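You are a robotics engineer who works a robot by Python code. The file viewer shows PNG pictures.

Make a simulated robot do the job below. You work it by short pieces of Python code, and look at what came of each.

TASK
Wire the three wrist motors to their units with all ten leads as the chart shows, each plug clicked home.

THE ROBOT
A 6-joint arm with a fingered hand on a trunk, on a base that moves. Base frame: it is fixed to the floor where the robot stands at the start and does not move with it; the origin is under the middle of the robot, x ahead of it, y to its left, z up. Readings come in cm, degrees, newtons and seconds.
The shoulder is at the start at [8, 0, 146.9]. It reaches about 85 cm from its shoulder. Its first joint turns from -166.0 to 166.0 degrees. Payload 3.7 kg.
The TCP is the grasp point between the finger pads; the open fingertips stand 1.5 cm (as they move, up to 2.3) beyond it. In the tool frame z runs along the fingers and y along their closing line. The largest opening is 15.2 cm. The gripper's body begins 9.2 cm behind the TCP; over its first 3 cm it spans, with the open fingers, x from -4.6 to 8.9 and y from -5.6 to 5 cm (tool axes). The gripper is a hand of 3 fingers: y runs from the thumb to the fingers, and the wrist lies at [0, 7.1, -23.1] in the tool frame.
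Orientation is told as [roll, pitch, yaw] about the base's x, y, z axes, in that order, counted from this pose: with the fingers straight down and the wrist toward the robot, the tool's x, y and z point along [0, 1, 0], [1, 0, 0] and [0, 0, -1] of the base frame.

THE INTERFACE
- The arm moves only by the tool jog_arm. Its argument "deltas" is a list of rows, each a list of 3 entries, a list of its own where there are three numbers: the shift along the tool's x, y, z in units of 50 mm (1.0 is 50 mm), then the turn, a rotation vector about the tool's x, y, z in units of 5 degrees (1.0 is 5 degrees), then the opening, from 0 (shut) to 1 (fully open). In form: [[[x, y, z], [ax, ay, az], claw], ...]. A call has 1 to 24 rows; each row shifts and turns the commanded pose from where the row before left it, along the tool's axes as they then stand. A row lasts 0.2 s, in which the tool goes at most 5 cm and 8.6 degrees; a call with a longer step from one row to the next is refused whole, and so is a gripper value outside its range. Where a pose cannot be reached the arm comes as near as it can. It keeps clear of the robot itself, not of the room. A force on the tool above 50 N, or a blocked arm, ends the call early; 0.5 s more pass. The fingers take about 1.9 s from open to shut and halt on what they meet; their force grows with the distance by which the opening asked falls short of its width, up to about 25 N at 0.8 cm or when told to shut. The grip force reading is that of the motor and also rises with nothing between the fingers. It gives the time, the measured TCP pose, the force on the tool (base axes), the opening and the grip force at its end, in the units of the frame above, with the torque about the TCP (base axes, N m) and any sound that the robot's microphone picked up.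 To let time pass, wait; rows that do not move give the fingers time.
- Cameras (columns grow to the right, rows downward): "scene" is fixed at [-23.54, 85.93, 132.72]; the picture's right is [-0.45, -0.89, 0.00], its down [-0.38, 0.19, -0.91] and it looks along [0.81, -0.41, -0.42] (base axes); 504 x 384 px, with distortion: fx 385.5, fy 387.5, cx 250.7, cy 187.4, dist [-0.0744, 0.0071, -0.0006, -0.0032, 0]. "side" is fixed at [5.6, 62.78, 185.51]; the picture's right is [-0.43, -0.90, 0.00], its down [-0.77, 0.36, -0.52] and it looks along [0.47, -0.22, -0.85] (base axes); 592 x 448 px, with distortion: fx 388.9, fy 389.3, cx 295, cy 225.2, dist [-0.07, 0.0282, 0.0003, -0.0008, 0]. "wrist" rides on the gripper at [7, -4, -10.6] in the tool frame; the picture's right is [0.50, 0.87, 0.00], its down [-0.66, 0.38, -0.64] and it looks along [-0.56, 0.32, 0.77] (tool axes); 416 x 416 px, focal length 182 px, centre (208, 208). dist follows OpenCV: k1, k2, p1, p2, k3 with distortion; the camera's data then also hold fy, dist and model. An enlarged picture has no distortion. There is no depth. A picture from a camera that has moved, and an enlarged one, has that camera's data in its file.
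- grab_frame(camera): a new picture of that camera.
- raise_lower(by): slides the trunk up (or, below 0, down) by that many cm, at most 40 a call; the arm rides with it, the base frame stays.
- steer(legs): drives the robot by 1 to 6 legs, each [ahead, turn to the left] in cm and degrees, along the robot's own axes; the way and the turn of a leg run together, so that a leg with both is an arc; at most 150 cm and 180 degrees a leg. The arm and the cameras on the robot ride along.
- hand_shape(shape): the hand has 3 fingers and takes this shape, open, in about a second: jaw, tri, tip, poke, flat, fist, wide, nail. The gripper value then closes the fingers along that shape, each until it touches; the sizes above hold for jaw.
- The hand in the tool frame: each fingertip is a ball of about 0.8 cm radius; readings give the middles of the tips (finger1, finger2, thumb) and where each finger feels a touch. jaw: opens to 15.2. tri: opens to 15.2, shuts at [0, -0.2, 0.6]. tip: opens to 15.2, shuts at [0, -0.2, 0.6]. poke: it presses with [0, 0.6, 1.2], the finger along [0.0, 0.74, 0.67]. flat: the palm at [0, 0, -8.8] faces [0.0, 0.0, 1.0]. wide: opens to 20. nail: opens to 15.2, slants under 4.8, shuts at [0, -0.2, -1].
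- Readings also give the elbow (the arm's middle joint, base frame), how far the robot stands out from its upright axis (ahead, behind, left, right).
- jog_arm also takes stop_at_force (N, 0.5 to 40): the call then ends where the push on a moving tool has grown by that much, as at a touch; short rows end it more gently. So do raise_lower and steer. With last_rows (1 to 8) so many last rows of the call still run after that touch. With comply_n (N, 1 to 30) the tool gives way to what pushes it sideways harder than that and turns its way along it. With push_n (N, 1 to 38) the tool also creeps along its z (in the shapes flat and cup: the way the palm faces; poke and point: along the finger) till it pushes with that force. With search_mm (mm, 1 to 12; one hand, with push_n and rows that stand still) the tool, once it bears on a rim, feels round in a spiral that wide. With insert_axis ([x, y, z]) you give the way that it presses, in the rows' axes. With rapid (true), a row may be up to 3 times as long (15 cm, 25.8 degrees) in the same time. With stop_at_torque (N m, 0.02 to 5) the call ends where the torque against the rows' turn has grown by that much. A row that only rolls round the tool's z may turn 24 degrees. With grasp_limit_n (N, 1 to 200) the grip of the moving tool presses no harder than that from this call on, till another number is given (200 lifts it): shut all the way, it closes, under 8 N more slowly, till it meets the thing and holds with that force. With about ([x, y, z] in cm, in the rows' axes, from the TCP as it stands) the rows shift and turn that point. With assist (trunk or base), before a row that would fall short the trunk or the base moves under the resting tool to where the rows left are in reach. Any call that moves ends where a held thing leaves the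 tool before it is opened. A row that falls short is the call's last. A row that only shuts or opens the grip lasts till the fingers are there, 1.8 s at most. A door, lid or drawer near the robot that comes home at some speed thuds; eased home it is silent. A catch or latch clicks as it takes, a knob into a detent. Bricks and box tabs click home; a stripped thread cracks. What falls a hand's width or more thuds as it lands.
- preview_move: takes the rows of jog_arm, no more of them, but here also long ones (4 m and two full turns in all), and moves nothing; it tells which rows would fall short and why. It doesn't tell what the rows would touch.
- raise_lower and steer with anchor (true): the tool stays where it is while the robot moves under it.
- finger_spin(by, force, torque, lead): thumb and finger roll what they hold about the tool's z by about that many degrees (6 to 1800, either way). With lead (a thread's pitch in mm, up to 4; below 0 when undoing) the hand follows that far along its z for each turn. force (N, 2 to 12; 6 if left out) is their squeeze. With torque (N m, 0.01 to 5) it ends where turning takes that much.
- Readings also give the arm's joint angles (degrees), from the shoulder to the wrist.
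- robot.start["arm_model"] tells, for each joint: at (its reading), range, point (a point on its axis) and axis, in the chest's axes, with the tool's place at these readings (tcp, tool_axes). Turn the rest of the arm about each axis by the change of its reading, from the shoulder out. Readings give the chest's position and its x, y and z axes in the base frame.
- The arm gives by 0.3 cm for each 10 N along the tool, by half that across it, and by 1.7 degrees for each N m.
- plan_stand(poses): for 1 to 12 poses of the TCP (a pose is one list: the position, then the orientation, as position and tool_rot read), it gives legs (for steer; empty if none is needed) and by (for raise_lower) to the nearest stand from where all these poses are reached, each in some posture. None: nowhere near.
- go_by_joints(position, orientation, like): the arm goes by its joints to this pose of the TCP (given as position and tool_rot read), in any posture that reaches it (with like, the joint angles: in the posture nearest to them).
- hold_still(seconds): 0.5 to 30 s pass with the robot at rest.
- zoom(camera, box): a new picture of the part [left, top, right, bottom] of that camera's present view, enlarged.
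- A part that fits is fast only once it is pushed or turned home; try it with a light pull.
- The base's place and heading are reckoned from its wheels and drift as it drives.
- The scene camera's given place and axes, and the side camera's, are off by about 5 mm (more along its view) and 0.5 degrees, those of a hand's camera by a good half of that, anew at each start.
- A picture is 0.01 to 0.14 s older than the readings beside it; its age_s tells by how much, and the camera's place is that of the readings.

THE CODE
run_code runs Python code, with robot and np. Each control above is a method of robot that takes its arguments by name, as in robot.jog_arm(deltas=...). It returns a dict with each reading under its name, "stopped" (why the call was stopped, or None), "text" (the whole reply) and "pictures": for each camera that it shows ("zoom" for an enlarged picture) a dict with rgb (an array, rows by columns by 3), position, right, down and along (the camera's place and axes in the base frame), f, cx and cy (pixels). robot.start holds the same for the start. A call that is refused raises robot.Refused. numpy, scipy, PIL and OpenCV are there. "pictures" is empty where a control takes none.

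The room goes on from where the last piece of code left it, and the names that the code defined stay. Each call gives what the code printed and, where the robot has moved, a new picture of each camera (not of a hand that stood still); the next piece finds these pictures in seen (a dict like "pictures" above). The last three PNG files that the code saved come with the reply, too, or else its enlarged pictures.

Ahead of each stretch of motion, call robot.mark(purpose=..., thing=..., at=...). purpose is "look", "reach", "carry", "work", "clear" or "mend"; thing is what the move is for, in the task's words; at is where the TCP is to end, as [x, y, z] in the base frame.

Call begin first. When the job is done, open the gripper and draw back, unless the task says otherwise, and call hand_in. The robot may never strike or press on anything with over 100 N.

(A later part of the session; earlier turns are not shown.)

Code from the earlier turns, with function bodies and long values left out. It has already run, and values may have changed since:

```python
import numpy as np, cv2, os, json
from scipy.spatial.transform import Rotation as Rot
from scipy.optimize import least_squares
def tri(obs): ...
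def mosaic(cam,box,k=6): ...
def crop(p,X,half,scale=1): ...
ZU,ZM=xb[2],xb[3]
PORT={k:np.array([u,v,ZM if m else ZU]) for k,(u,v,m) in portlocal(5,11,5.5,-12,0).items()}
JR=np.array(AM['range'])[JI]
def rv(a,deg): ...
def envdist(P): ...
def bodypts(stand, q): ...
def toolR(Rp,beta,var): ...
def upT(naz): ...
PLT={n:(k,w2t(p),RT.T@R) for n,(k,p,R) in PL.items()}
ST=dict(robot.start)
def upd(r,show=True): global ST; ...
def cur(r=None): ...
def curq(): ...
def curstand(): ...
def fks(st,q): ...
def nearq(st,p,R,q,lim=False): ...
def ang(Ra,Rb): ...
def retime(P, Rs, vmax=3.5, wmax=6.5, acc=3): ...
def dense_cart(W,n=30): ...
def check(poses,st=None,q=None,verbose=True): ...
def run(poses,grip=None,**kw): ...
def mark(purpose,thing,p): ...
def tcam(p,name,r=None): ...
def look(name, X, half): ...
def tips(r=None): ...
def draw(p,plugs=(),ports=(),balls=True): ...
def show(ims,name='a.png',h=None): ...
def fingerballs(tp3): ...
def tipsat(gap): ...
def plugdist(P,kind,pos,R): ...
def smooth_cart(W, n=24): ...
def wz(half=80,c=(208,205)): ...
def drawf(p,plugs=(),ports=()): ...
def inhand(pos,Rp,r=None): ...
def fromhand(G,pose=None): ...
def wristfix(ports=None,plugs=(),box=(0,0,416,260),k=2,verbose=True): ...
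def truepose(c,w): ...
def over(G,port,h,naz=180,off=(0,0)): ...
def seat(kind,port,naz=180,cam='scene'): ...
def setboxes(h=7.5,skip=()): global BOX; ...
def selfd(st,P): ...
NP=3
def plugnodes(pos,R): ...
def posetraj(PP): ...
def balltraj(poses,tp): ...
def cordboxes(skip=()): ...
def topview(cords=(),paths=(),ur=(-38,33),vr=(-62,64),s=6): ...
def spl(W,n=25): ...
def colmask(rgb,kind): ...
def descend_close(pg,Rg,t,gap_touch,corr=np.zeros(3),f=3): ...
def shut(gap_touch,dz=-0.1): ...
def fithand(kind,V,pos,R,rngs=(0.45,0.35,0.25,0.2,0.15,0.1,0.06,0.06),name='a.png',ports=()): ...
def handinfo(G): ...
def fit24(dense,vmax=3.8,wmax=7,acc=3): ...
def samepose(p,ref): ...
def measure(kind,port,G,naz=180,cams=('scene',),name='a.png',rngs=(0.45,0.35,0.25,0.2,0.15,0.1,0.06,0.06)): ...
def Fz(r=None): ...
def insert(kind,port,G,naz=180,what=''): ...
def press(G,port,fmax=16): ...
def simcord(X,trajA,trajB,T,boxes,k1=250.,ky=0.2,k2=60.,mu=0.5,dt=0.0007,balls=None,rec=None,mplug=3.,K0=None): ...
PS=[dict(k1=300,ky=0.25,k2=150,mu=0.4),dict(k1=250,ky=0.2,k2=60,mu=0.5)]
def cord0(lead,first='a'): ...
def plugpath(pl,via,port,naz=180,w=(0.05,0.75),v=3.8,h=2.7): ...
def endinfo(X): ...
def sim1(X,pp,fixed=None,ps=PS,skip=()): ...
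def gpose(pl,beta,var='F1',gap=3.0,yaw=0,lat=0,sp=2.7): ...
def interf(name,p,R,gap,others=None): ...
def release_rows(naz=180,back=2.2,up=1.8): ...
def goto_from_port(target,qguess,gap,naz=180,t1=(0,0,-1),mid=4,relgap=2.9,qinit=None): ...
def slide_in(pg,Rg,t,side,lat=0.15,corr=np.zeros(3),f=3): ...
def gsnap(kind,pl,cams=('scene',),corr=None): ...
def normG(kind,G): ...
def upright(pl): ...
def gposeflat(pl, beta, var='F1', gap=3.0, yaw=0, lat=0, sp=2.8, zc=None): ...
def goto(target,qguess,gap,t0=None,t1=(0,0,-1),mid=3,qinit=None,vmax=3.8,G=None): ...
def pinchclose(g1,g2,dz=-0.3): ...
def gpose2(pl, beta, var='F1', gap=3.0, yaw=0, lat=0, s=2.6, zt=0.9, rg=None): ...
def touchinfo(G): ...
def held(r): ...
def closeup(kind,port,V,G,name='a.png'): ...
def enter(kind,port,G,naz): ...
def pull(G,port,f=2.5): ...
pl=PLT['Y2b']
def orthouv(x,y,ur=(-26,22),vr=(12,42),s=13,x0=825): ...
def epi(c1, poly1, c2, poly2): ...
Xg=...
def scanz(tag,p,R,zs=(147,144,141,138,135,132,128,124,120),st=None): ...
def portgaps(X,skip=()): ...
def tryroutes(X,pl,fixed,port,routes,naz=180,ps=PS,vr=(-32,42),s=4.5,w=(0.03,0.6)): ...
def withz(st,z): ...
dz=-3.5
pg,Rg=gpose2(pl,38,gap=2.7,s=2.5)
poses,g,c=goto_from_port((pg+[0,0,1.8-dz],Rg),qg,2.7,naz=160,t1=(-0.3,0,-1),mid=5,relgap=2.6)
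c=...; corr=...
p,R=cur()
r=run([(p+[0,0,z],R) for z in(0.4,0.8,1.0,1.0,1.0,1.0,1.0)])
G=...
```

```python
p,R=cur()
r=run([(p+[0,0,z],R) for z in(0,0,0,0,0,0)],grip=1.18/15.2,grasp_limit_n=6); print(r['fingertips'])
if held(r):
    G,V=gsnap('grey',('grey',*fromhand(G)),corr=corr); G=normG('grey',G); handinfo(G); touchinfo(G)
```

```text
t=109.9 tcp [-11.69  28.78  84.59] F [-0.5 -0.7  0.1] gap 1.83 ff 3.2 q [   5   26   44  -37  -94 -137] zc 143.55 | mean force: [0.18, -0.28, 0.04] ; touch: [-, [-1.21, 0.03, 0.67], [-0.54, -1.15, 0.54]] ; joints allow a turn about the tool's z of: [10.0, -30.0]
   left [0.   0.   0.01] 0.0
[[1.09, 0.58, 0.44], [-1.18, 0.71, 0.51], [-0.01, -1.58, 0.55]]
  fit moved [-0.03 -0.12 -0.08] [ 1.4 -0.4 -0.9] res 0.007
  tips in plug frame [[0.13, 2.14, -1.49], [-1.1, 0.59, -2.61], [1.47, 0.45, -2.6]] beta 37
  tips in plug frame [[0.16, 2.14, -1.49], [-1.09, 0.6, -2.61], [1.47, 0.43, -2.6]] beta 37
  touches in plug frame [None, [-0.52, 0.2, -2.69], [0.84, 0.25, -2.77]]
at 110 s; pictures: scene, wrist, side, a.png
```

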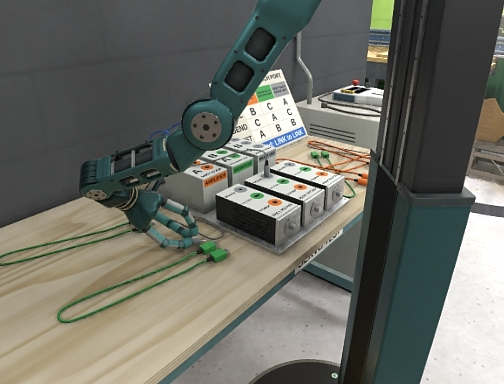

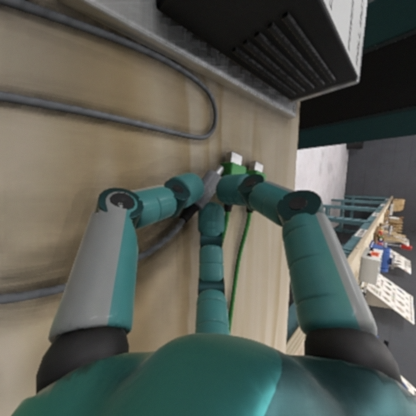

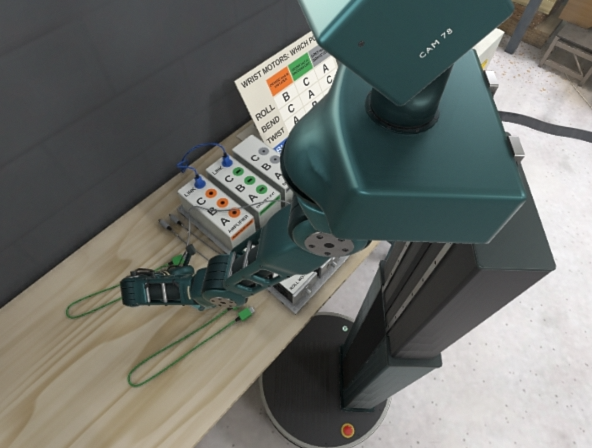

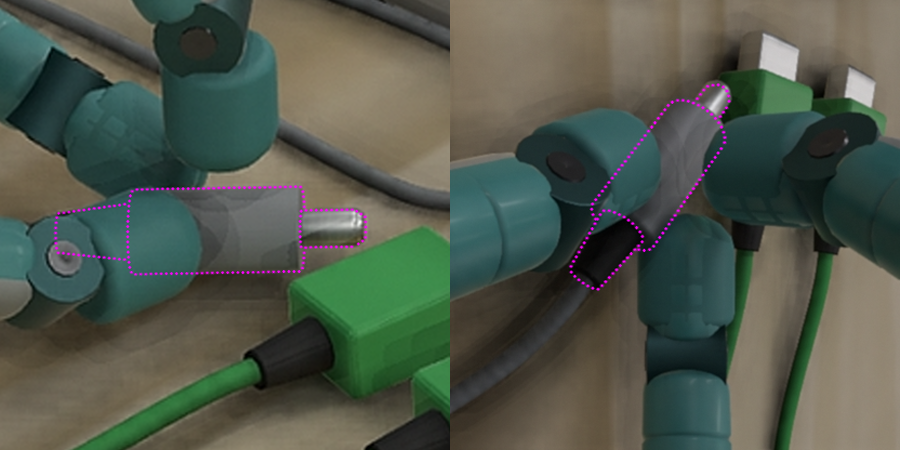

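```python
mark('mend','grey lead for the BEND motor, second plug',cur()[0]+[0,0,-0.8])
p,R=cur(); fw=0.15*pl[2][:,2]
r=run([(p+[0,0,-0.3],R),(p+[0,0,-0.5],R),(p+[0,0,-0.5],R),(p+[0,0,-0.5]+fw,R),(p+[0,0,-0.65]+fw,R),(p+[0,0,-0.8]+fw,R),(p+[0,0,-0.95]+fw,R)],grip=np.array([1.18,1.18,2.25,2.25,2.25,2.25,2.25])/15.2,stop_at_force=3,grasp_limit_n=11); print(tips()[:,2])
p,R=cur()
r=run([(p+[0,0,-0.1],R)]+[(p+[0,0,-0.2],R)]*5,grip=1.2/15.2); print(r['fingertips'])
G,V=gsnap('grey',pl,corr=corr); G=normG('grey',G); handinfo(G); touchinfo(G)
```

```text
t=112.1 tcp [-11.81  28.72  83.91] F [-0.2 -0.7  2.4] gap 2.28 ff 0.0 q [   5   27   40  -37  -91 -135] zc 143.56 | touch: [-, -, [-0.44, -2.0, 1.5]] ; joints allow a turn about the tool's z of: [10.0, -30.0]
   left [ 0.01 -0.04 -0.27] 0.1
[84.99753265 82.83089004 82.85843785]
t=113.9 tcp [-11.59  28.68  83.6 ] F [ 0.3 -1.9  3. ] gap 1.82 ff 8.8 q [   5   28   37  -37  -90 -135] zc 143.56 | mean force: [0.28, -0.23, 2.44] ; touch: [[0.4, -0.02, 0.97], [-0.96, 0.3, 0.45], [-0.4, -1.22, 0.86]] ; joints allow a turn about the tool's z of: [10.0, -30.0]
   left [-0.22  0.04  0.11] 0.15
[[0.69, 0.33, 0.19], [-1.21, 0.78, 0.52], [-0.02, -1.5, 0.51]]
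  fit moved [-0.15  0.05  0.21] [  0.7  -1.  -10.9] res 0.008
  tips in plug frame [[0.11, 1.43, -2.04], [-0.96, -0.13, -2.61], [1.57, 0.27, -2.73]] beta 37
  tips in plug frame [[0.36, 1.39, -2.04], [-0.97, 0.04, -2.61], [1.6, -0.0, -2.73]] beta 37
  touches in plug frame [[0.54, 0.58, -1.68], [-0.43, 0.07, -2.69], [1.17, -0.37, -2.56]]
at 114 s; pictures: scene, wrist, side, a.png
```

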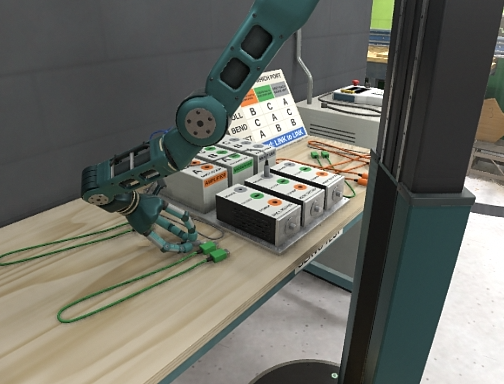

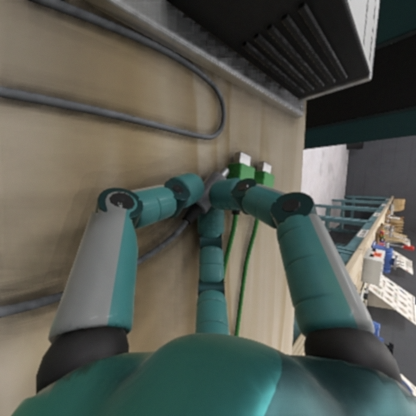

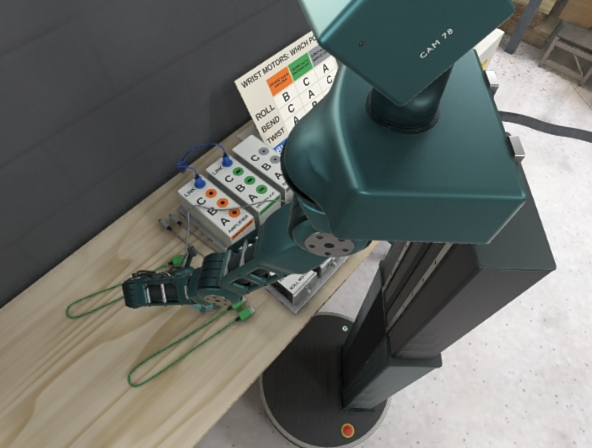

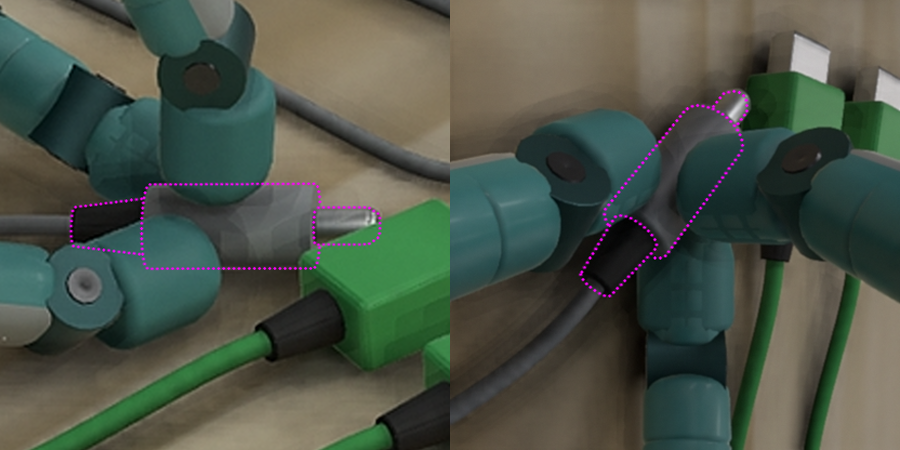

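```python
from scipy.interpolate import BSpline
def carry2(G,via,end,qe,st=None,start=None,q0=None,nv=6,N=32,mid=2.5,wpos=0.8,qinit=None,tilt=(0.1,0.7)):
    st=st or curstand(); start=start or cur(); q0=nearq(st,*start,curq() if q0 is None else q0); q1=nearq(st,*end,np.array(qe,float))
    a=fromhand(G,start); b=fromhand(G,end); P=spl([a[0]]+list(via)+[b[0]]); s=np.r_[0,np.cumsum(np.linalg.norm(np.diff(P,axis=0),axis=1))]
    t=np.linspace(0,1,N); sw=np.interp(t,[0,0.15,0.87,1],[0,0.08,0.94,1])*s[-1]; T=np.stack([np.interp(sw,s,P[:,k]) for k in range(3)],1)
    n=nv+2; kn=np.r_[[0]*3,np.linspace(0,1,n-2),[1]*3]; M=BSpline.design_matrix(np.clip(t,0,1-1e-9),kn,3).toarray()
    B=fingerballs(ST['fingertips'])[[0,4,7,12,16,19,24,28,31]]; B=np.vstack([B,np.r_[G[0]+G[1][:,2]*0.5,0.8]])
    def cl(q):
        p,R=fks(st,q); P_,r=bodypts(st,q); P2=np.vstack([B[:,:3]@R.T+p,P_]); r2=np.r_[B[:,3],r]
        return envdist(P2)-r2,p+R@G[0],R@G[1][:,2],(selfd(st,P2)-r2)[:len(B)+12]
    d0=cl(q0)[0]; d1=cl(q1)[0]; tz=np.interp(t,tilt,[a[1][2,2],-1]); wp=wpos*np.interp(t,[0,0.15,0.3,0.8,0.92,1],[3,2,1,1,3,3])
    def cost(x):
        Q=M@np.vstack([q0,x.reshape(nv,6),q1]); C=[cl(q) for q in Q]; P_=np.array([c[1] for c in C]); dq=np.diff(Q,axis=0)
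        r=[(dq*0.15).ravel(),(np.diff(dq,axis=0)*0.3).ravel(),((P_-T)*wp[:,None]).ravel(),(np.array([c[2][2] for c in C])-tz)*4]
        for c in C[1:-1]:
            need=np.minimum(mid,np.minimum(np.minimum(d0,mid)+0.5*np.linalg.norm(c[1]-a[0]),np.minimum(d1,mid)+0.4*np.linalg.norm(c[1]-b[0])))
            r+=[np.maximum(need-c[0],0)*3,np.maximum(3-c[3],0)*2]
        mg=np.minimum(Q-JR[:,0],JR[:,1]-Q); lim=np.minimum(5,np.minimum(mg[0],mg[-1]))
        r+=[(np.maximum(lim-mg,0)*3).ravel(),np.maximum(min(22,q0[2],q1[2])-Q[:,2],0)*2,np.maximum(min(-27,q0[1],q1[1])-Q[:,1],0),np.maximum(min(15,abs(q0[4]),abs(q1[4]))-np.abs(Q[:,4]),0)*(2 if q0[4]*q1[4]>0 else 0)]
        return np.concatenate(r)
    x0=np.array([q0+(q1-q0)*(i+1)/(nv+1) for i in range(nv)]) if qinit is None else np.array(qinit,float)
    f=least_squares(cost,x0.ravel(),max_nfev=22,x_scale=10)
    Q=BSpline.design_matrix(np.linspace(0,1-1e-9,121),kn,3).toarray()@np.vstack([q0,f.x.reshape(nv,6),q1]); F=[fks(st,q) for q in Q]
    return np.array([x for x,y in F]),Rot.from_matrix(np.array([y for x,y in F]))
def simcarry(X,G,poses,fixed,port,naz,ps=PS,hand=True):
    full=[cur()]+list(poses)+[over(G,port,h,naz) for h in(1.5,0.7,0)]; pf=None if fixed is None else (lambda t,a=plugnodes(PORT[fixed],upT(180)):a)
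    o=[simcord(X,posetraj([fromhand(G,x) for x in full]),pf,len(full)*0.2+0.6,cordboxes([fixed]),balls=balltraj(full,ST['fingertips']) if hand else None,**p) for p in ps]
    print('   gaps',[portgaps(x,[port]) for x in o],[endinfo(x) for x in o] if fixed is None else ''); return o
p,R=cur()
r=run([(p+[0,0,z],R) for z in(0.4,0.9,1.3,1.3,1.3,1.3)]); print(r['fingertips'])
if held(r):
    G,V=gsnap('grey',('grey',*fromhand(G)),corr=corr); G=normG('grey',G); handinfo(G); touchinfo(G)
    naz=160; end=over(G,'brkC',2.3,naz); setboxes(); ims=[]; cand=[]
    Xg[:NP+1]=plugnodes(*fromhand(G))
    for via in([(-13.5,26,87),(-13,21,95),(-13,9,101),(-11,-8,104),(-5,-23,104),(5,-21,101),(9.7,-12.5,97.5)],[(-13.5,26,87),(-15,21,95),(-18,9,101),(-17,-10,103),(-9,-31,103),(2,-26,102),(9.7,-12.5,97.5)]):
        ps_=fit24(carry2(G,via,end,[70,14,91,-35,-47,-107])); c=check(ps_); cand.append((ps_,c)); o=simcarry(Xg,G,ps_,'bendB','brkC',naz)
        ims.append(topview([(c_,x) for c_,x in zip([(0,0,0),(150,0,150)],o)],[[fromhand(G,x)[0] for x in ps_]],vr=(-40,40),s=5))
    show(ims,'b.png')
```

```text
t=115.6 tcp [-11.71  28.87  84.83] F [ 0.3 -0.6 -1.2] gap 1.7 ff 4.9 q [   5   26   45  -37  -94 -138] zc 143.55 | mean force: [-0.18, -0.23, -0.02] ; touch: [-, [-0.97, 0.31, 0.6], [-0.34, -1.13, 0.49]] ; joints allow a turn about the tool's z of: [10.0, -30.0]
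   left [ 0.11 -0.2   0.07] 0.1
[[0.6, 0.38, 0.26], [-1.42, 0.87, 0.59], [0.01, -1.55, 0.47]]
  fit moved [ 0.25 -0.2  -0.01] [ 1.8 -0.3 33.7] res 0.008
  tips in plug frame [[0.82, 1.18, -2.05], [-1.16, 0.78, -2.63], [1.25, -0.67, -2.76]] beta 36
  tips in plug frame [[0.03, 1.44, -2.05], [-1.4, 0.01, -2.63], [1.41, 0.13, -2.76]] beta 36
  touches in plug frame [None, [-0.69, 0.1, -2.57], [0.87, 0.04, -2.79]]
  rows 24 margins [89. 72. 39. 87.  5. 21.] hand 6.2 arm 11.1 maxdq 16 end [  70.   15.   89.  -36.  -49. -107.]
   gaps [{'encA': (1.0, 3.3)}, {}] 
  rows 23 margins [79. 61. 29. 83.  5. 19.] hand 6.8 arm 11.1 maxdq 19 end [  70.   15.   89.  -36.  -49. -107.]
   gaps [{}, {'brkA': (1.5, 0.8), 'brkB': (1.3, 0.7)}]
at 116 s; pictures: scene, wrist, side, a.png, b.png
```

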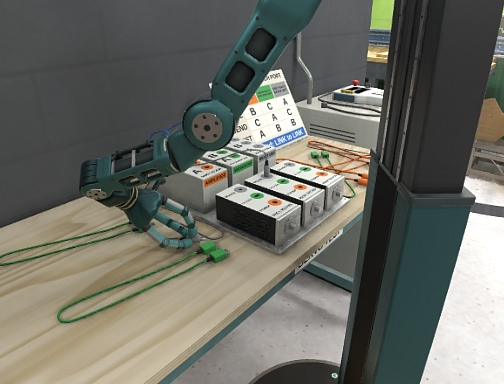

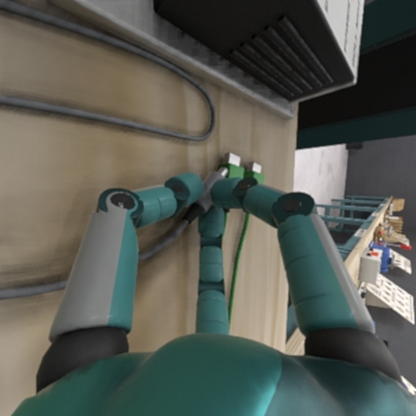

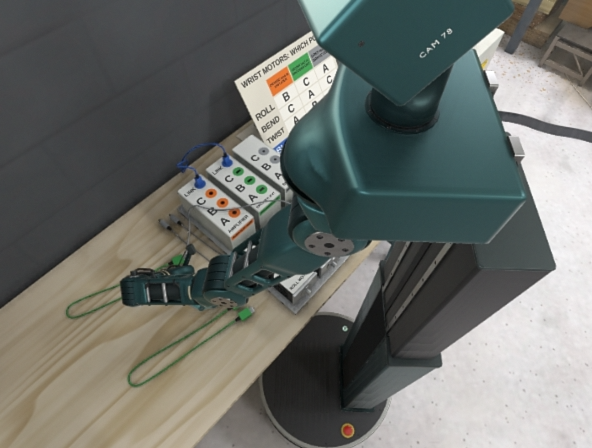

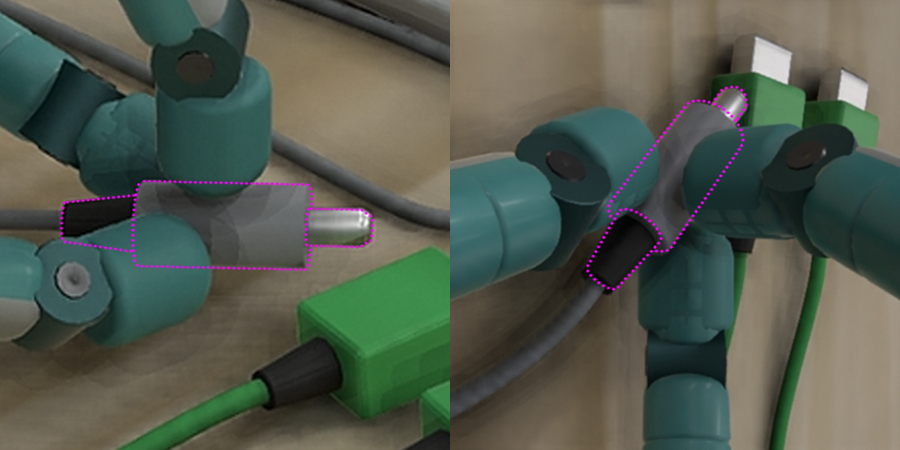

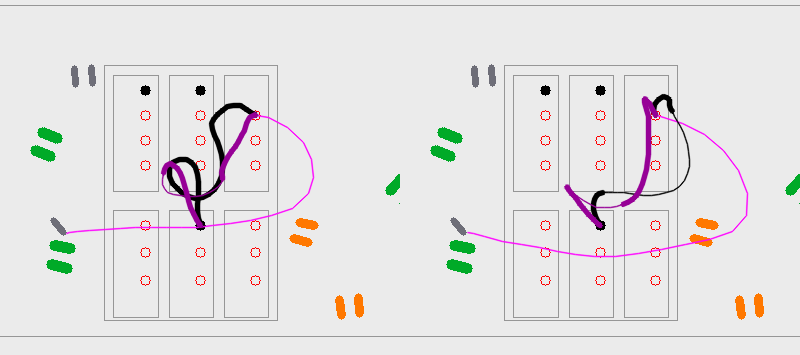

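```python
poses,c=cand[1]
mark('carry','grey lead for the BEND motor, second plug',poses[-1][0])
r=run(poses,grasp_limit_n=14); print(r['fingertips'])
if held(r):
    G,V=measure('grey','brkC',G,naz); G=normG('grey',G); handinfo(G); touchinfo(G)
```

```text
t=120.7 tcp [  9.14 -10.79  97.82] F [ 0.2  0.1 -1.1] gap 1.55 ff 4.5 q [  70   16   89  -37  -49 -107] zc 143.55 | touch: [-, [-1.08, 0.36, 0.62], [-0.3, -1.03, 0.52]] ; joints allow a turn about the tool's z of: [310.0, -40.0]
   left [-0.11  0.08  0.03] 0.41
[[0.57, 0.22, 0.22], [-1.42, 0.87, 0.59], [0.01, -1.48, 0.52]]
cam fix [ 0.09 -0.15 -0.08  0.15 -0.3   0.24] res 0.005 n 216
  fit moved [-0.11 -0.13 -0.23] [ 4.1  1.4 10.6] res 0.007
  true-reading [ 0.11 -0.08 -0.01] plug-port [ 0.39 -0.11  2.5 ] tilt/yaw [ -2.9  -3.7 -10.1]
  tips in plug frame [[0.32, 1.5, -2.02], [-1.24, 0.13, -2.45], [1.51, 0.2, -2.45]] beta 31
  touches in plug frame [None, [-0.63, 0.14, -2.4], [0.96, 0.17, -2.48]]
at 121 s; pictures: scene, wrist, side, a.png
```

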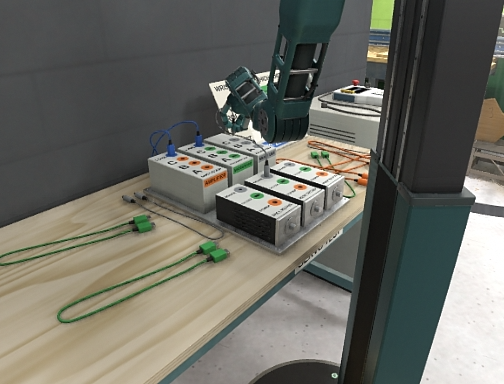

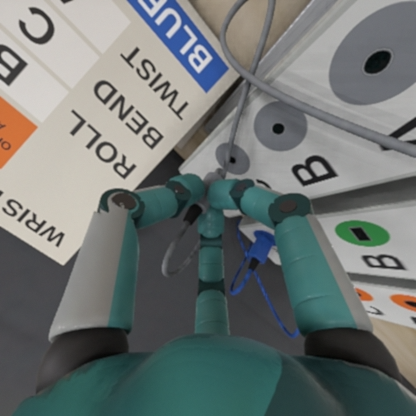

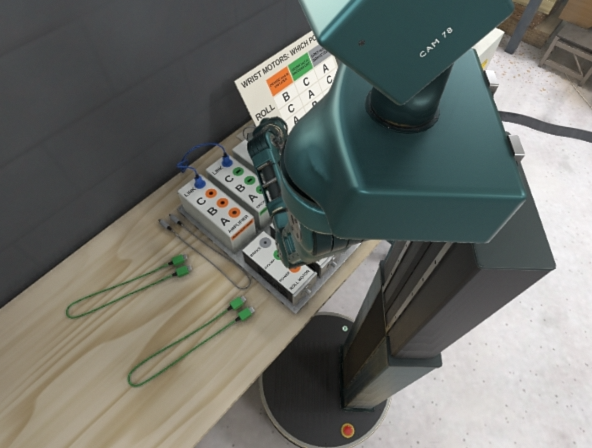

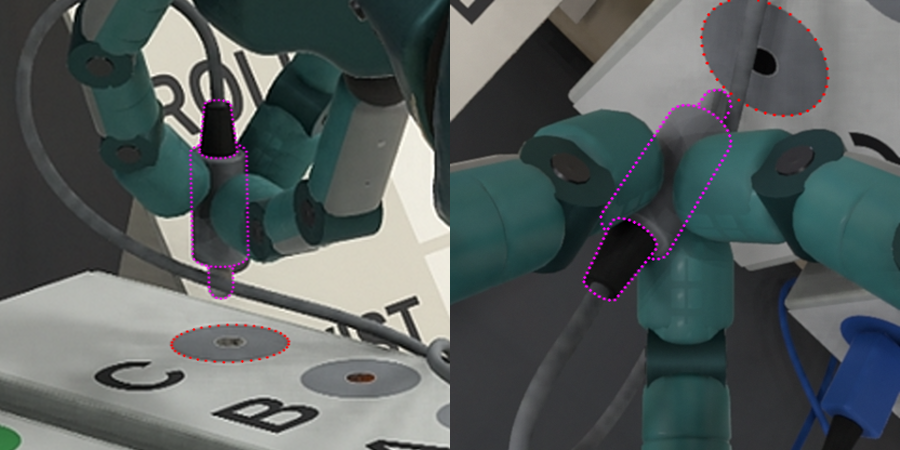

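```python
c,wc=wristfix(verbose=False); Wb=samepose(mosaic('wrist',[140,0,416,300],k=2.2),wc); Cb=crop(look('scene',PORT['brkB']+[0,0,2],12),PORT['brkB']+[-1,0,2],190,1.75)
show([Cb['rgb'],Wb['rgb']],h=660); print(Cb['rgb'].shape,Wb['rgb'].shape)
pS=np.array([(25,85),(55,185),(120,245),(200,283),(260,300),(340,325),(420,352)])*480/450
pW=np.array([(735,135),(740,90),(750,40),(758,0)])-[450,0]; pW=pW*V['wrist']['rgb'].shape[0]/450
print((epi(V['wrist'],pW,V['scene'],pS)-PORT['brkC']).round(2), (fromhand(G)[0]-PORT['brkC']).round(2))
```

```text
(665, 665, 3) (658, 605, 3)
[[ 0.36  0.65  1.87]
 [-0.44 -0.1   1.51]
 [-1.37 -0.82  1.17]
 [-2.04 -1.33  0.9 ]] [ 0.39 -0.11  2.5 ]
at 121 s; pictures: a.png
```

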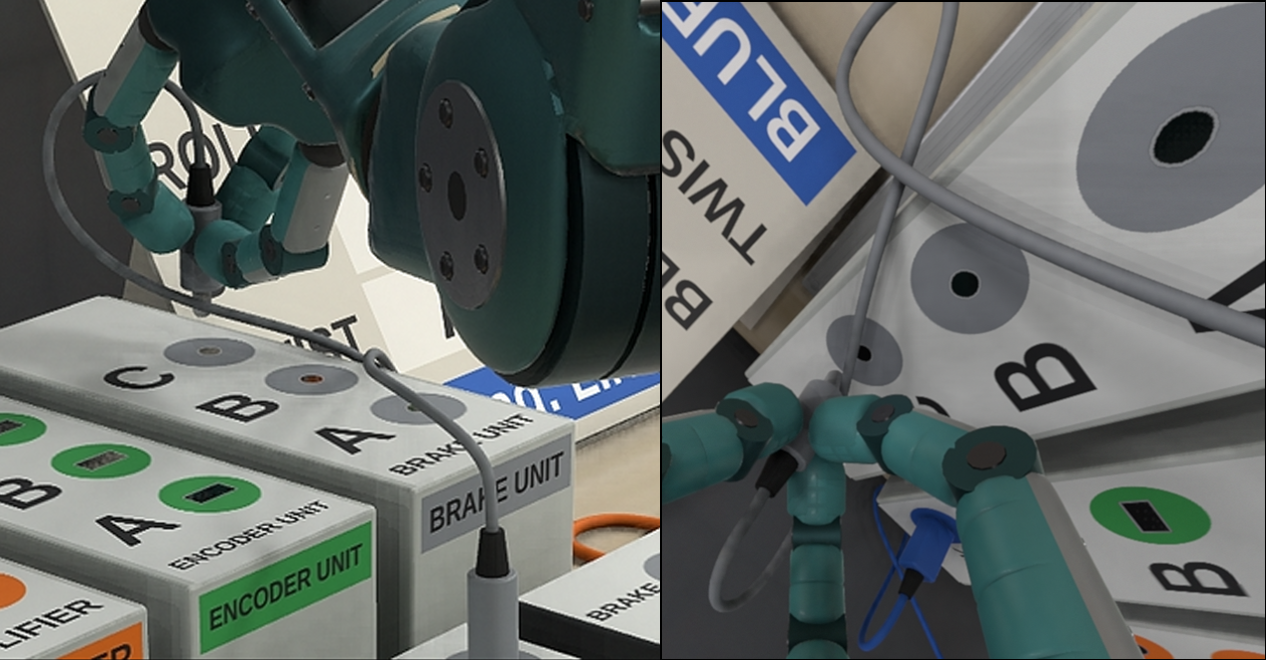

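```python
mark('mend','grey cord caught on the pin',cur()[0]+[-1,1.5,3])
a=over(G,'brkC',5.3,naz,off=(-0.8,1.3))
r=run(retime(*smooth_cart([cur(),over(G,'brkC',4.6,naz,off=(0.2,0.1)),a]),vmax=1.3,acc=2))
def wide(port,half=190,box=(140,0,416,300)):
    Cb=crop(look('scene',PORT[port]+[0,0,2],12),PORT[port]+[-1,0,3],half,500/(2*half)); Wb=tcam(mosaic('wrist',list(box),k=2),'wrist'); show([Cb['rgb'],Wb['rgb']],h=500); return Cb,Wb
Cb,Wb=wide('brkC',box=(120,40,340,290))
```

```text
t=122.2 tcp [  8.02  -9.47 100.83] F [-0.4 -0.6  0.3] gap 1.63 ff 5.9 q [  70   16   97  -30  -60 -117] zc 143.55 | touch: [-, [-1.08, 0.35, 0.58], [-0.27, -0.97, 0.59]] ; joints allow a turn about the tool's z of: [90.0, -40.0]
   left [ 0.07 -0.07 -0.12] 0.23
at 122 s; pictures: scene, wrist, side, a.png
```

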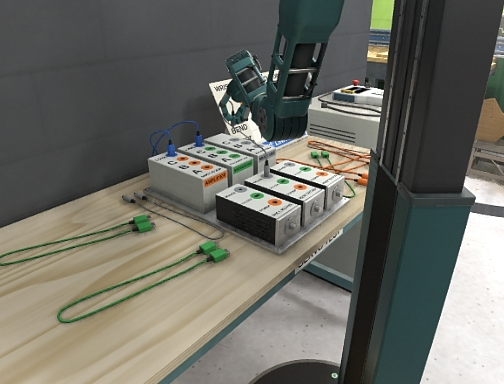

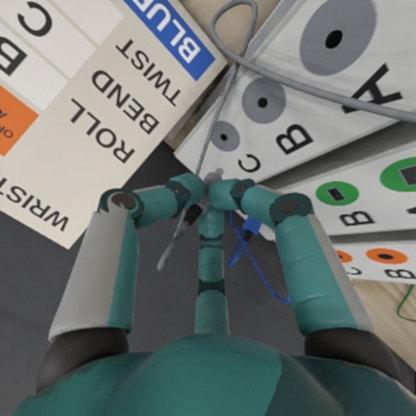

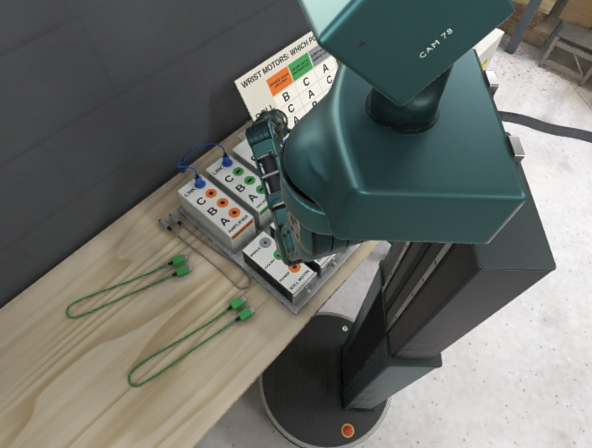

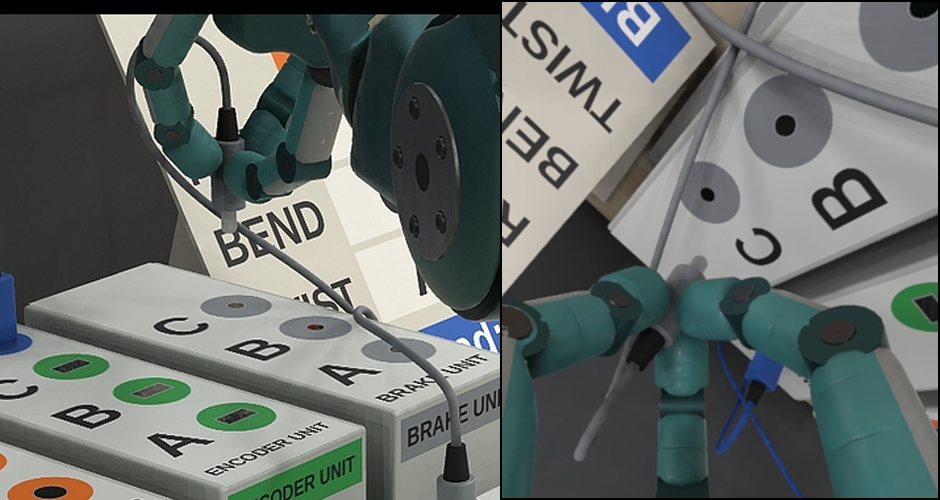

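```python
mark('work','grey lead, plug into brake unit port C',over(G,'brkC',0,naz)[0])
r=run(retime(*smooth_cart([cur(),over(G,'brkC',2.4,naz,off=(-0.5,0.8)),over(G,'brkC',1.5,naz)]),vmax=1.2,acc=2))
G,V=measure('grey','brkC',G,naz,rngs=(0.3,0.2,0.15,0.1,0.06,0.06)); G=normG('grey',G); touchinfo(G)
```

```text
t=123.7 tcp [  8.86 -10.81  96.93] F [-0.1  0.4 -0.6] gap 1.62 ff 6.2 q [  71   18   86  -32  -52 -112] zc 143.55 | touch: [-, [-1.15, 0.27, 0.57], [-0.3, -0.99, 0.39]] ; joints allow a turn about the tool's z of: [310.0, -30.0]
   left [ 0.03 -0.03 -0.02] 0.3
cam fix [ 0.18 -0.08 -0.15  0.22 -0.32  0.2 ] res 0.004 n 230
  fit moved [0.24 0.13 0.04] [-0.9 -0.  10.7] res 0.006
  true-reading [ 0.21 -0.02 -0.07] plug-port [-0.02 -0.16  1.42] tilt/yaw [  0.4   0.8 -10.4]
  touches in plug frame [None, [-0.78, 0.18, -2.59], [0.74, 0.37, -2.69]]
at 124 s; pictures: scene, wrist, side, a.png
```

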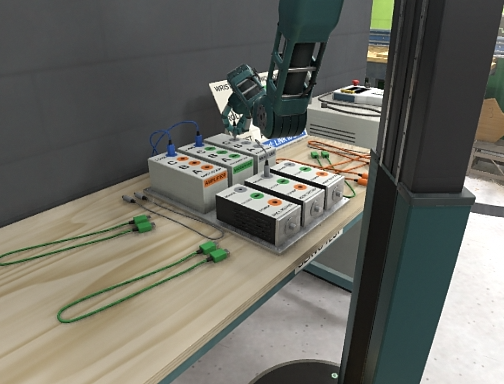

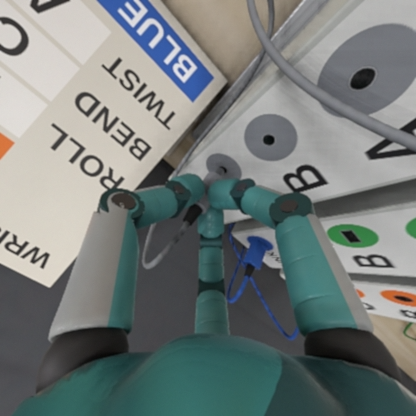

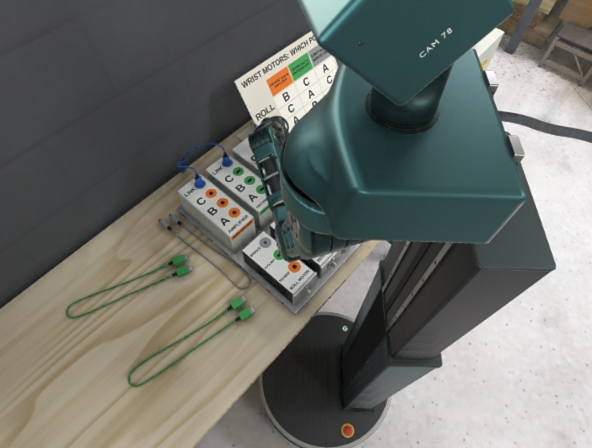

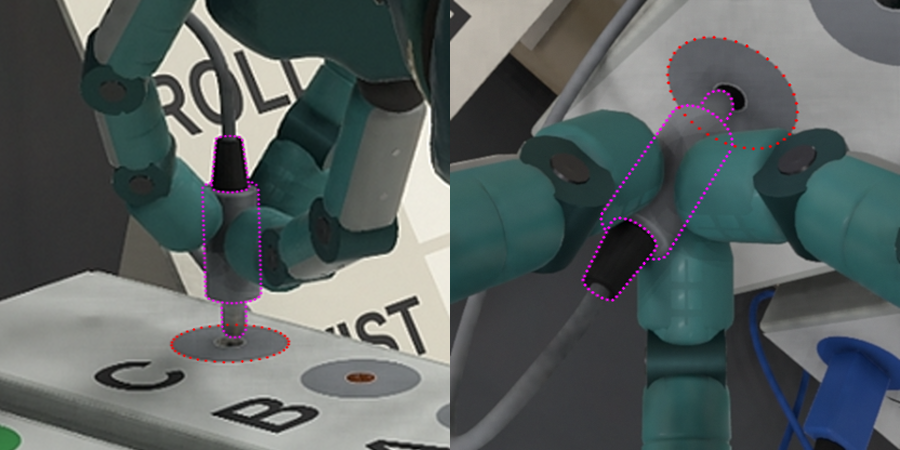

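```python
def enter(kind,port,G,naz,f=4,hend=0.5):
    h0=(fromhand(G)[0]-PORT[port])[2]
    hs=[max(h0,1.25)]+list(np.linspace(max(h0,1.25)-0.1,hend,5))
    r=run([over(G,port,h,naz) for h in hs],stop_at_force=f); d=fromhand(G)[0]-PORT[port]; print('   plug-port',d.round(2))
    if d[2]>0.9: print('   NOT ENTERED'); return False
    return True
def press(G,port,fmax=16,over_=0.5,grip=None,**kw):
    p,R=cur(); h=(fromhand(G)[0]-PORT[port])[2]; tot=h+over_; n=int(np.ceil(tot/0.2))
    r=run([(p,R)]*(2 if kw else 0)+[(p+[0,0,-tot*(i+1)/n],R) for i in range(n)],grip=grip,stop_at_force=fmax,**kw); print('   plug-port',(fromhand(G)[0]-PORT[port]).round(2))
    return 'snap' in r['text'] or 'click' in r['text']
ok=enter('grey','brkC',G,naz) and press(G,'brkC',grip=0.85/15.2,grasp_limit_n=20); print(ST['fingertips'])
if ok: pull(G,'brkC')
show([seat('grey','brkC',naz)[1]])
```

```text
t=125.4 tcp [  8.89 -10.83  96.25] F [-0.6  0.8  3. ] gap 1.69 ff 12.6 q [  70   17   86  -34  -50 -110] zc 143.56 | touch: [[-0.26, -0.25, 0.55], [-1.1, 0.25, 0.5], [-0.36, -0.97, 0.54]] ; joints allow a turn about the tool's z of: [310.0, -40.0]
   left [-0.04  0.22 -0.25] 0.48
   plug-port [ 0.05 -0.21  0.75]
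t=127.5 tcp [  8.75 -10.71  94.96] F [-2.5  1.3  4. ] gap 1.0 ff 5.4 q [  70   17   83  -35  -48 -108] zc 143.47 | touch: [-, [-0.86, 0.07, 1.16], [-0.38, -1.14, 1.28]] ; joints allow a turn about the tool's z of: [310.0, -30.0]
   left [ 0.14 -0.12  0.04] 0.22
   plug-port [-0.1  -0.08 -0.54]
[[0.43, 0.34, 0.31], [-0.97, 0.55, 0.37], [0.03, -1.22, 0.5]]
at 128 s; pictures: scene, wrist, side, a.png
```

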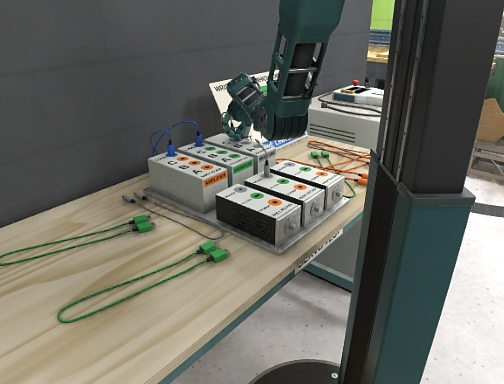

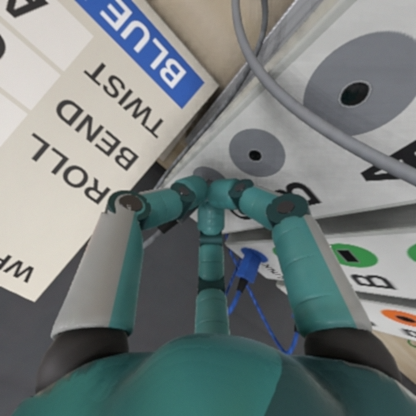

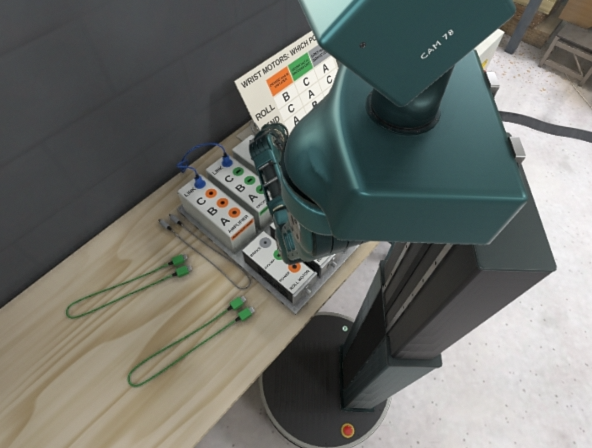

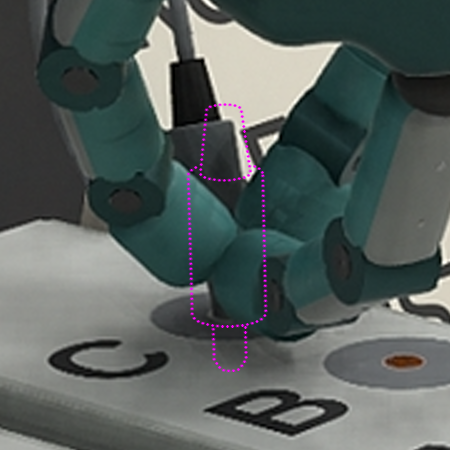

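```python
X=PORT['brkC']+[0.5,0,2.5]; Cb=crop(look('scene',X,5),X,80,3.5); c,wc=wristfix(); Wb=samepose(wz(55,(200,200)),wc)
Rt_=rv([0,1,0],11)@rv([1,0,0],-5)@upT(160); pt_=PORT['brkC']+[0.2,0.1,1.0]
V={'scene':Cb,'wrist':Wb}; ps,Rs_=fithand('grey',V,pt_,Rt_,name=None); print((ps-PORT['brkC']).round(2),Rs_[:,2].round(2),'pin tip',(ps+1.15*Rs_[:,2]-PORT['brkC']).round(2))
show([draw(Cb,[('grey',ps,Rs_)],[],False),draw(Wb,[('grey',ps,Rs_)],[],False)],h=560)
```

```text
cam fix [ 0.17 -0.11 -0.14  0.1  -0.24  0.03] res 0.003 n 179
  fit moved [-0.35  0.94 -0.14] [-12.1 -14.1 -24.7] res 0.004
[-0.54  0.76  1.23] [-0.35  0.18 -0.92] pin tip [-0.94  0.97  0.17]
at 128 s; pictures: a.png
```

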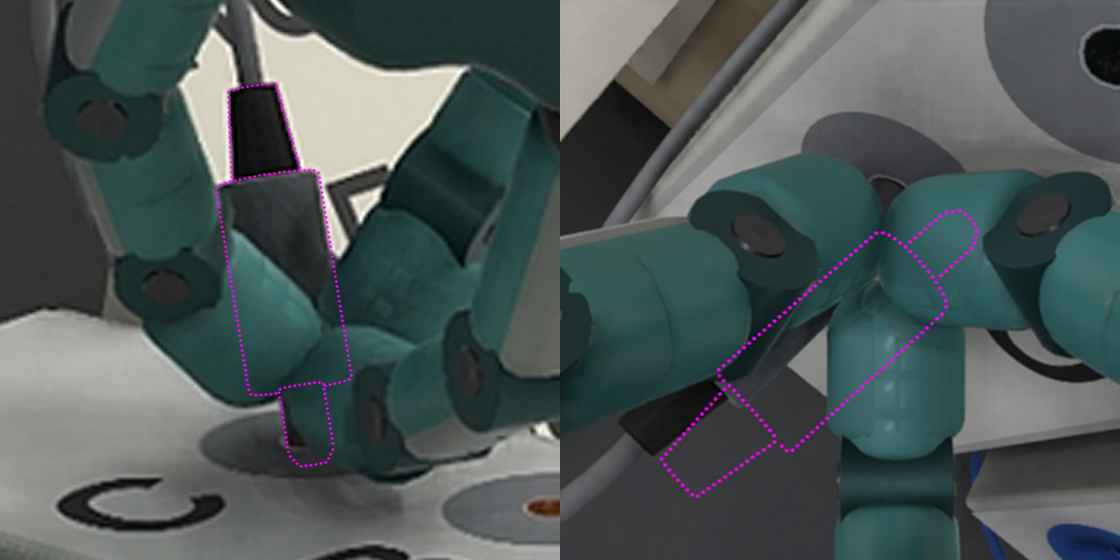

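```python
k1=Cb['rgb'].shape[0]/560; k2=Wb['rgb'].shape[0]/560
top,e1=tri([(Cb,np.array([253,87])*k1),(Wb,np.array([80,437])*k2)]); print((top-PORT['brkC']).round(2),e1)
def axisR(t,naz):
    t=np.array(t,float)/np.linalg.norm(t); n=upT(naz)[:,1]; n=n-t*(n@t); n/=np.linalg.norm(n); return np.stack([np.cross(n,t),n,t],1)
Rt_=axisR(PORT['brkC']-top,160); pt_=top+4.6*Rt_[:,2]
ps,Rs_=fithand('grey',V,pt_,Rt_,name=None,rngs=(0.1,0.06,0.06)); print((pt_-PORT['brkC']).round(2),Rt_[:,2].round(2),'|',(ps-PORT['brkC']).round(2),Rs_[:,2].round(2))
show([draw(Cb,[('grey',pt_,Rt_)],[],False),draw(Wb,[('grey',pt_,Rt_)],[],False)],h=450)
corr=truepose(c,wc)[0]-cur()[0]; print(corr.round(2),(tips()+corr-PORT['brkC']).round(2))
```

```text
[ 1.69 -0.76  5.18] [0.03457263967210174, 0.03457263967210262]
  fit moved [ 0.02 -0.06 -0.04] [ -0.2   0.1 -30.2] res 0.004
[ 0.28 -0.12  0.85] [-0.31  0.14 -0.94] | [ 0.33 -0.16  0.87] [-0.31  0.14 -0.94]
[ 0.2  -0.09 -0.09] [[-1.3   0.38  1.44]
 [-0.09  0.87  1.99]
 [-0.71 -1.07  1.87]]
at 128 s; pictures: a.png
```

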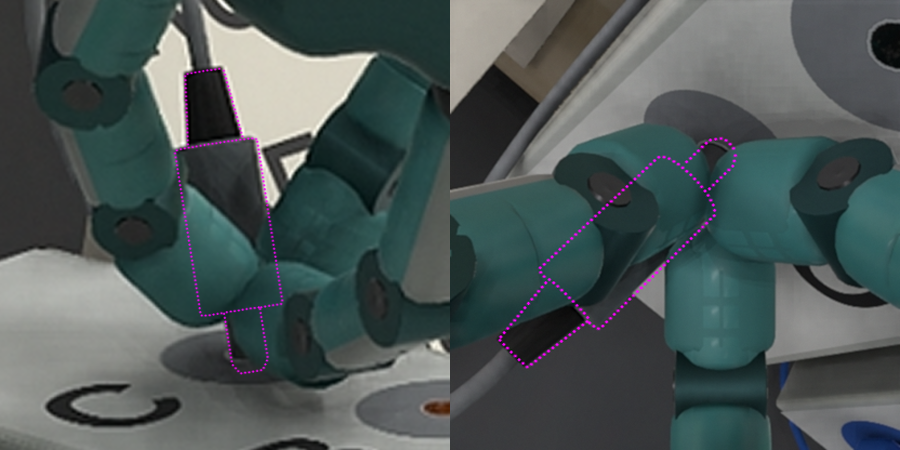

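```python
plg=(ps,axisR(Rs_[:,2],160)); cpt=plg[0]-2.35*plg[1][:,2]
Rv,a_,b_=toolR(upT(160),3,'F1'); pv=cpt-0.52*a_-corr
p,R=cur(); print((pv-p).round(2),ang(R,Rv))
mark('mend','grey plug leaning in brake port C',pv)
seg=retime(*dense_cart([(p+[0,0,0.25],R),(pv,Rv)]),vmax=1,wmax=6,acc=1)
poses=[(p,R),(p+[0,0,0.25],R)]+seg; n=len(poses); g=np.r_[1.8,2.5,np.minimum(2.5+0.6*np.arange(1,n-1),4.0)]
check(poses)
for (pp_,RR),gg in zip(poses,g):
    B=fingerballs(tipsat(gg)); P=B[:,:3]@RR.T+pp_+corr; print(round(gg,1),(plugdist(P,'grey',*plg)[0]-B[:,3]).reshape(3,12).min(1).round(2),(P[:,2]-B[:,3]-ZU).min().round(2))
```

```text
[ 2.09 -0.68  1.61] 29.13142251147213
  rows 7 margins [ 93.  81.  50. 129.  46.  50.] hand 6.9 arm 10.0 maxdq 11 end [  68.   43.   52.  -33.  -69. -122.]
1.8 [ 1.16 -0.05  0.15] -0.43
2.5 [1.44 0.22 0.41] -0.37
3.1 [1.38 0.37 0.52] -0.04
3.7 [1.37 0.64 0.75] 0.35
4.0 [1.32 0.87 0.92] 0.86
4.0 [1.19 1.   1.01] 1.43
4.0 [1.04 1.16 1.13] 2.01
at 128 s; pictures: none, as the robot has not moved
```

```python
poses=[(p+[0,0,0.05],R),(p+[0,0,0.5],R)]+retime(*dense_cart([(p+[0,0,0.5],R),(pv,Rv)]),vmax=1,wmax=7,acc=1); n=len(poses); g=np.r_[1.8,2.5,np.minimum(2.5+0.6*np.arange(1,n-1),3.8)]
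r=run(poses,grip=g/15.2); print(r['fingertips'])
X=PORT['brkC']+[0.5,0,2.5]; Cb=crop(look('scene',X,6),X,110,2.5); w=wz(62); c,wc=wristfix(); Wb=samepose(wz(70),wc)
show([draw(Cb,[('grey',*plg)],[],False),draw(Wb,[('grey',*plg)],[],False)],h=450)
```

```text
t=130.2 tcp [ 10.93 -11.41  96.21] F [-0.5  0.2 -0.6] gap 3.69 ff 0.0 q [  68   43   51  -33  -68 -121] zc 143.34 | joints allow a turn about the tool's z of: [30.0, -40.0]
   left [-0.09  0.03  0.36] 0.36
[[2.37, 1.41, 0.72], [-2.29, 1.33, 0.6], [0.06, -2.65, 0.57]]
cam fix [-0.06 -0.04 -0.31  0.22 -0.21 -0.11] res 0.004 n 277
at 130 s; pictures: scene, wrist, side, a.png
```

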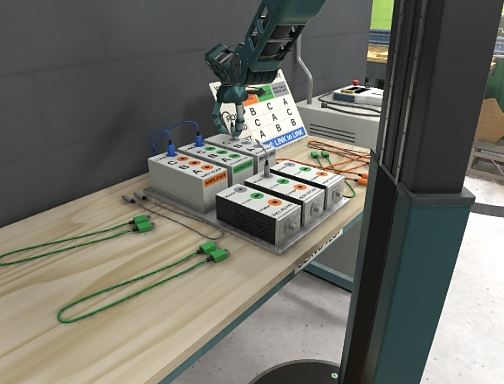

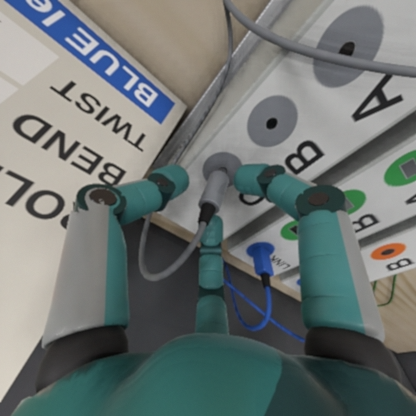

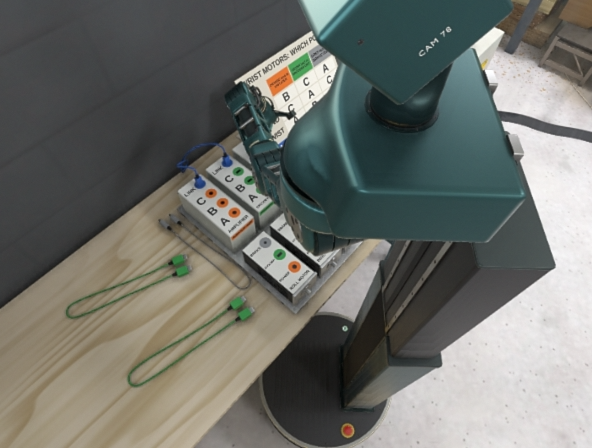

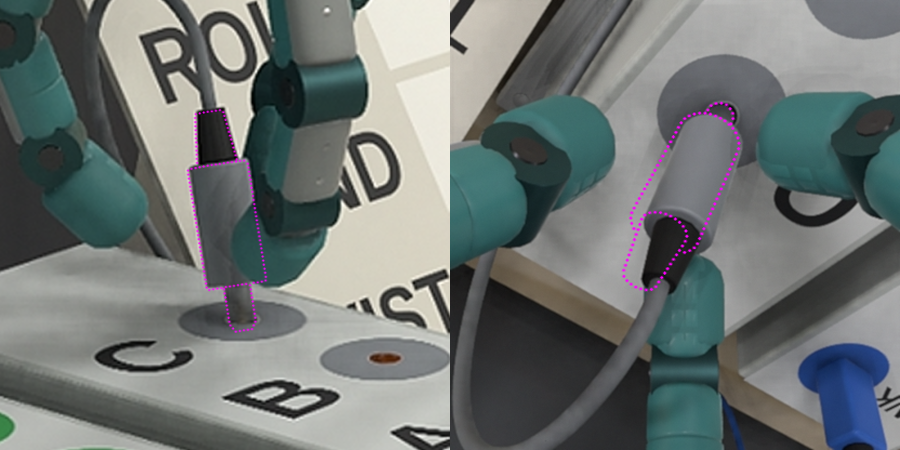

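```python
V={'scene':Cb,'wrist':Wb}; Rt_=axisR([-0.24,0.04,-0.97],160)
ps,Rs_=fithand('grey',V,PORT['brkC']+[0.25,-0.05,0.87],Rt_,name=None,rngs=(0.3,0.2,0.15,0.1,0.06)); plg=(ps,axisR(Rs_[:,2],160)); print((ps-PORT['brkC']).round(2),Rs_[:,2].round(2))
pt_,Rt2=truepose(c,wc); corr=pt_-cur()[0]; p,R=cur()
tg=plg[0]-2.35*plg[1][:,2]-0.52*R[:,2]-corr; print((tg-p).round(2))
r=run([((p+tg)/2,R),(tg,R),(tg,R),(tg,R),(tg,R),(tg,R),(tg,R)],grip=np.array([3.3,2.7,2.0,1.2,1.2,1.2,1.2])/15.2,grasp_limit_n=14); print(r['fingertips'])
G=inhand(*plg); G,V=measure('grey','brkC',G,160,rngs=(0.3,0.2,0.15,0.1,0.06,0.06)); G=normG('grey',G); handinfo(G); touchinfo(G); print(fromhand(G)[1][:,2].round(2))
```

```text
fit moved [ 0.05 -0.02 -0.1 ] [-2.3 -2.1 15.5] res 0.008
[ 0.28 -0.11  0.96] [-0.26  0.09 -0.96]
[-0.06  0.11  0.68]
t=132.4 tcp [ 10.79 -11.34  96.89] F [ 0.4  0.5 -1.3] gap 1.89 ff 13.7 q [  68   42   54  -33  -70 -122] zc 143.52 | mean force: [-0.46, -0.17, 0.19] ; touch: [[0.54, 0.14, 0.54], [-0.69, 0.43, 0.3], [0.05, -1.01, 0.36]] ; joints allow a turn about the tool's z of: [30.0, -40.0]
   left [0.08 0.04 0.  ] 0.38
[[0.97, 0.63, 0.34], [-1.01, 0.61, 0.36], [0.05, -1.48, 0.53]]
cam fix [ 0.07 -0.06 -0.21  0.26 -0.37  0.03] res 0.005 n 282
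  fit moved [ 0.04  0.19 -0.18] [-0.2  0.7  0.4] res 0.009
  true-reading [ 0.14 -0.01 -0.14] plug-port [ 0.3  -0.09  1.04] tilt/yaw [ 4.9 15.  -0.2]
  tips in plug frame [[0.03, 1.27, -2.31], [-0.94, -0.37, -2.86], [1.4, -0.55, -2.72]] beta 19
  touches in plug frame [[0.24, 0.62, -2.32], [-0.62, -0.17, -2.85], [0.99, -0.27, -2.81]]
[-0.26  0.08 -0.96]
at 132 s; pictures: scene, wrist, side, a.png
```

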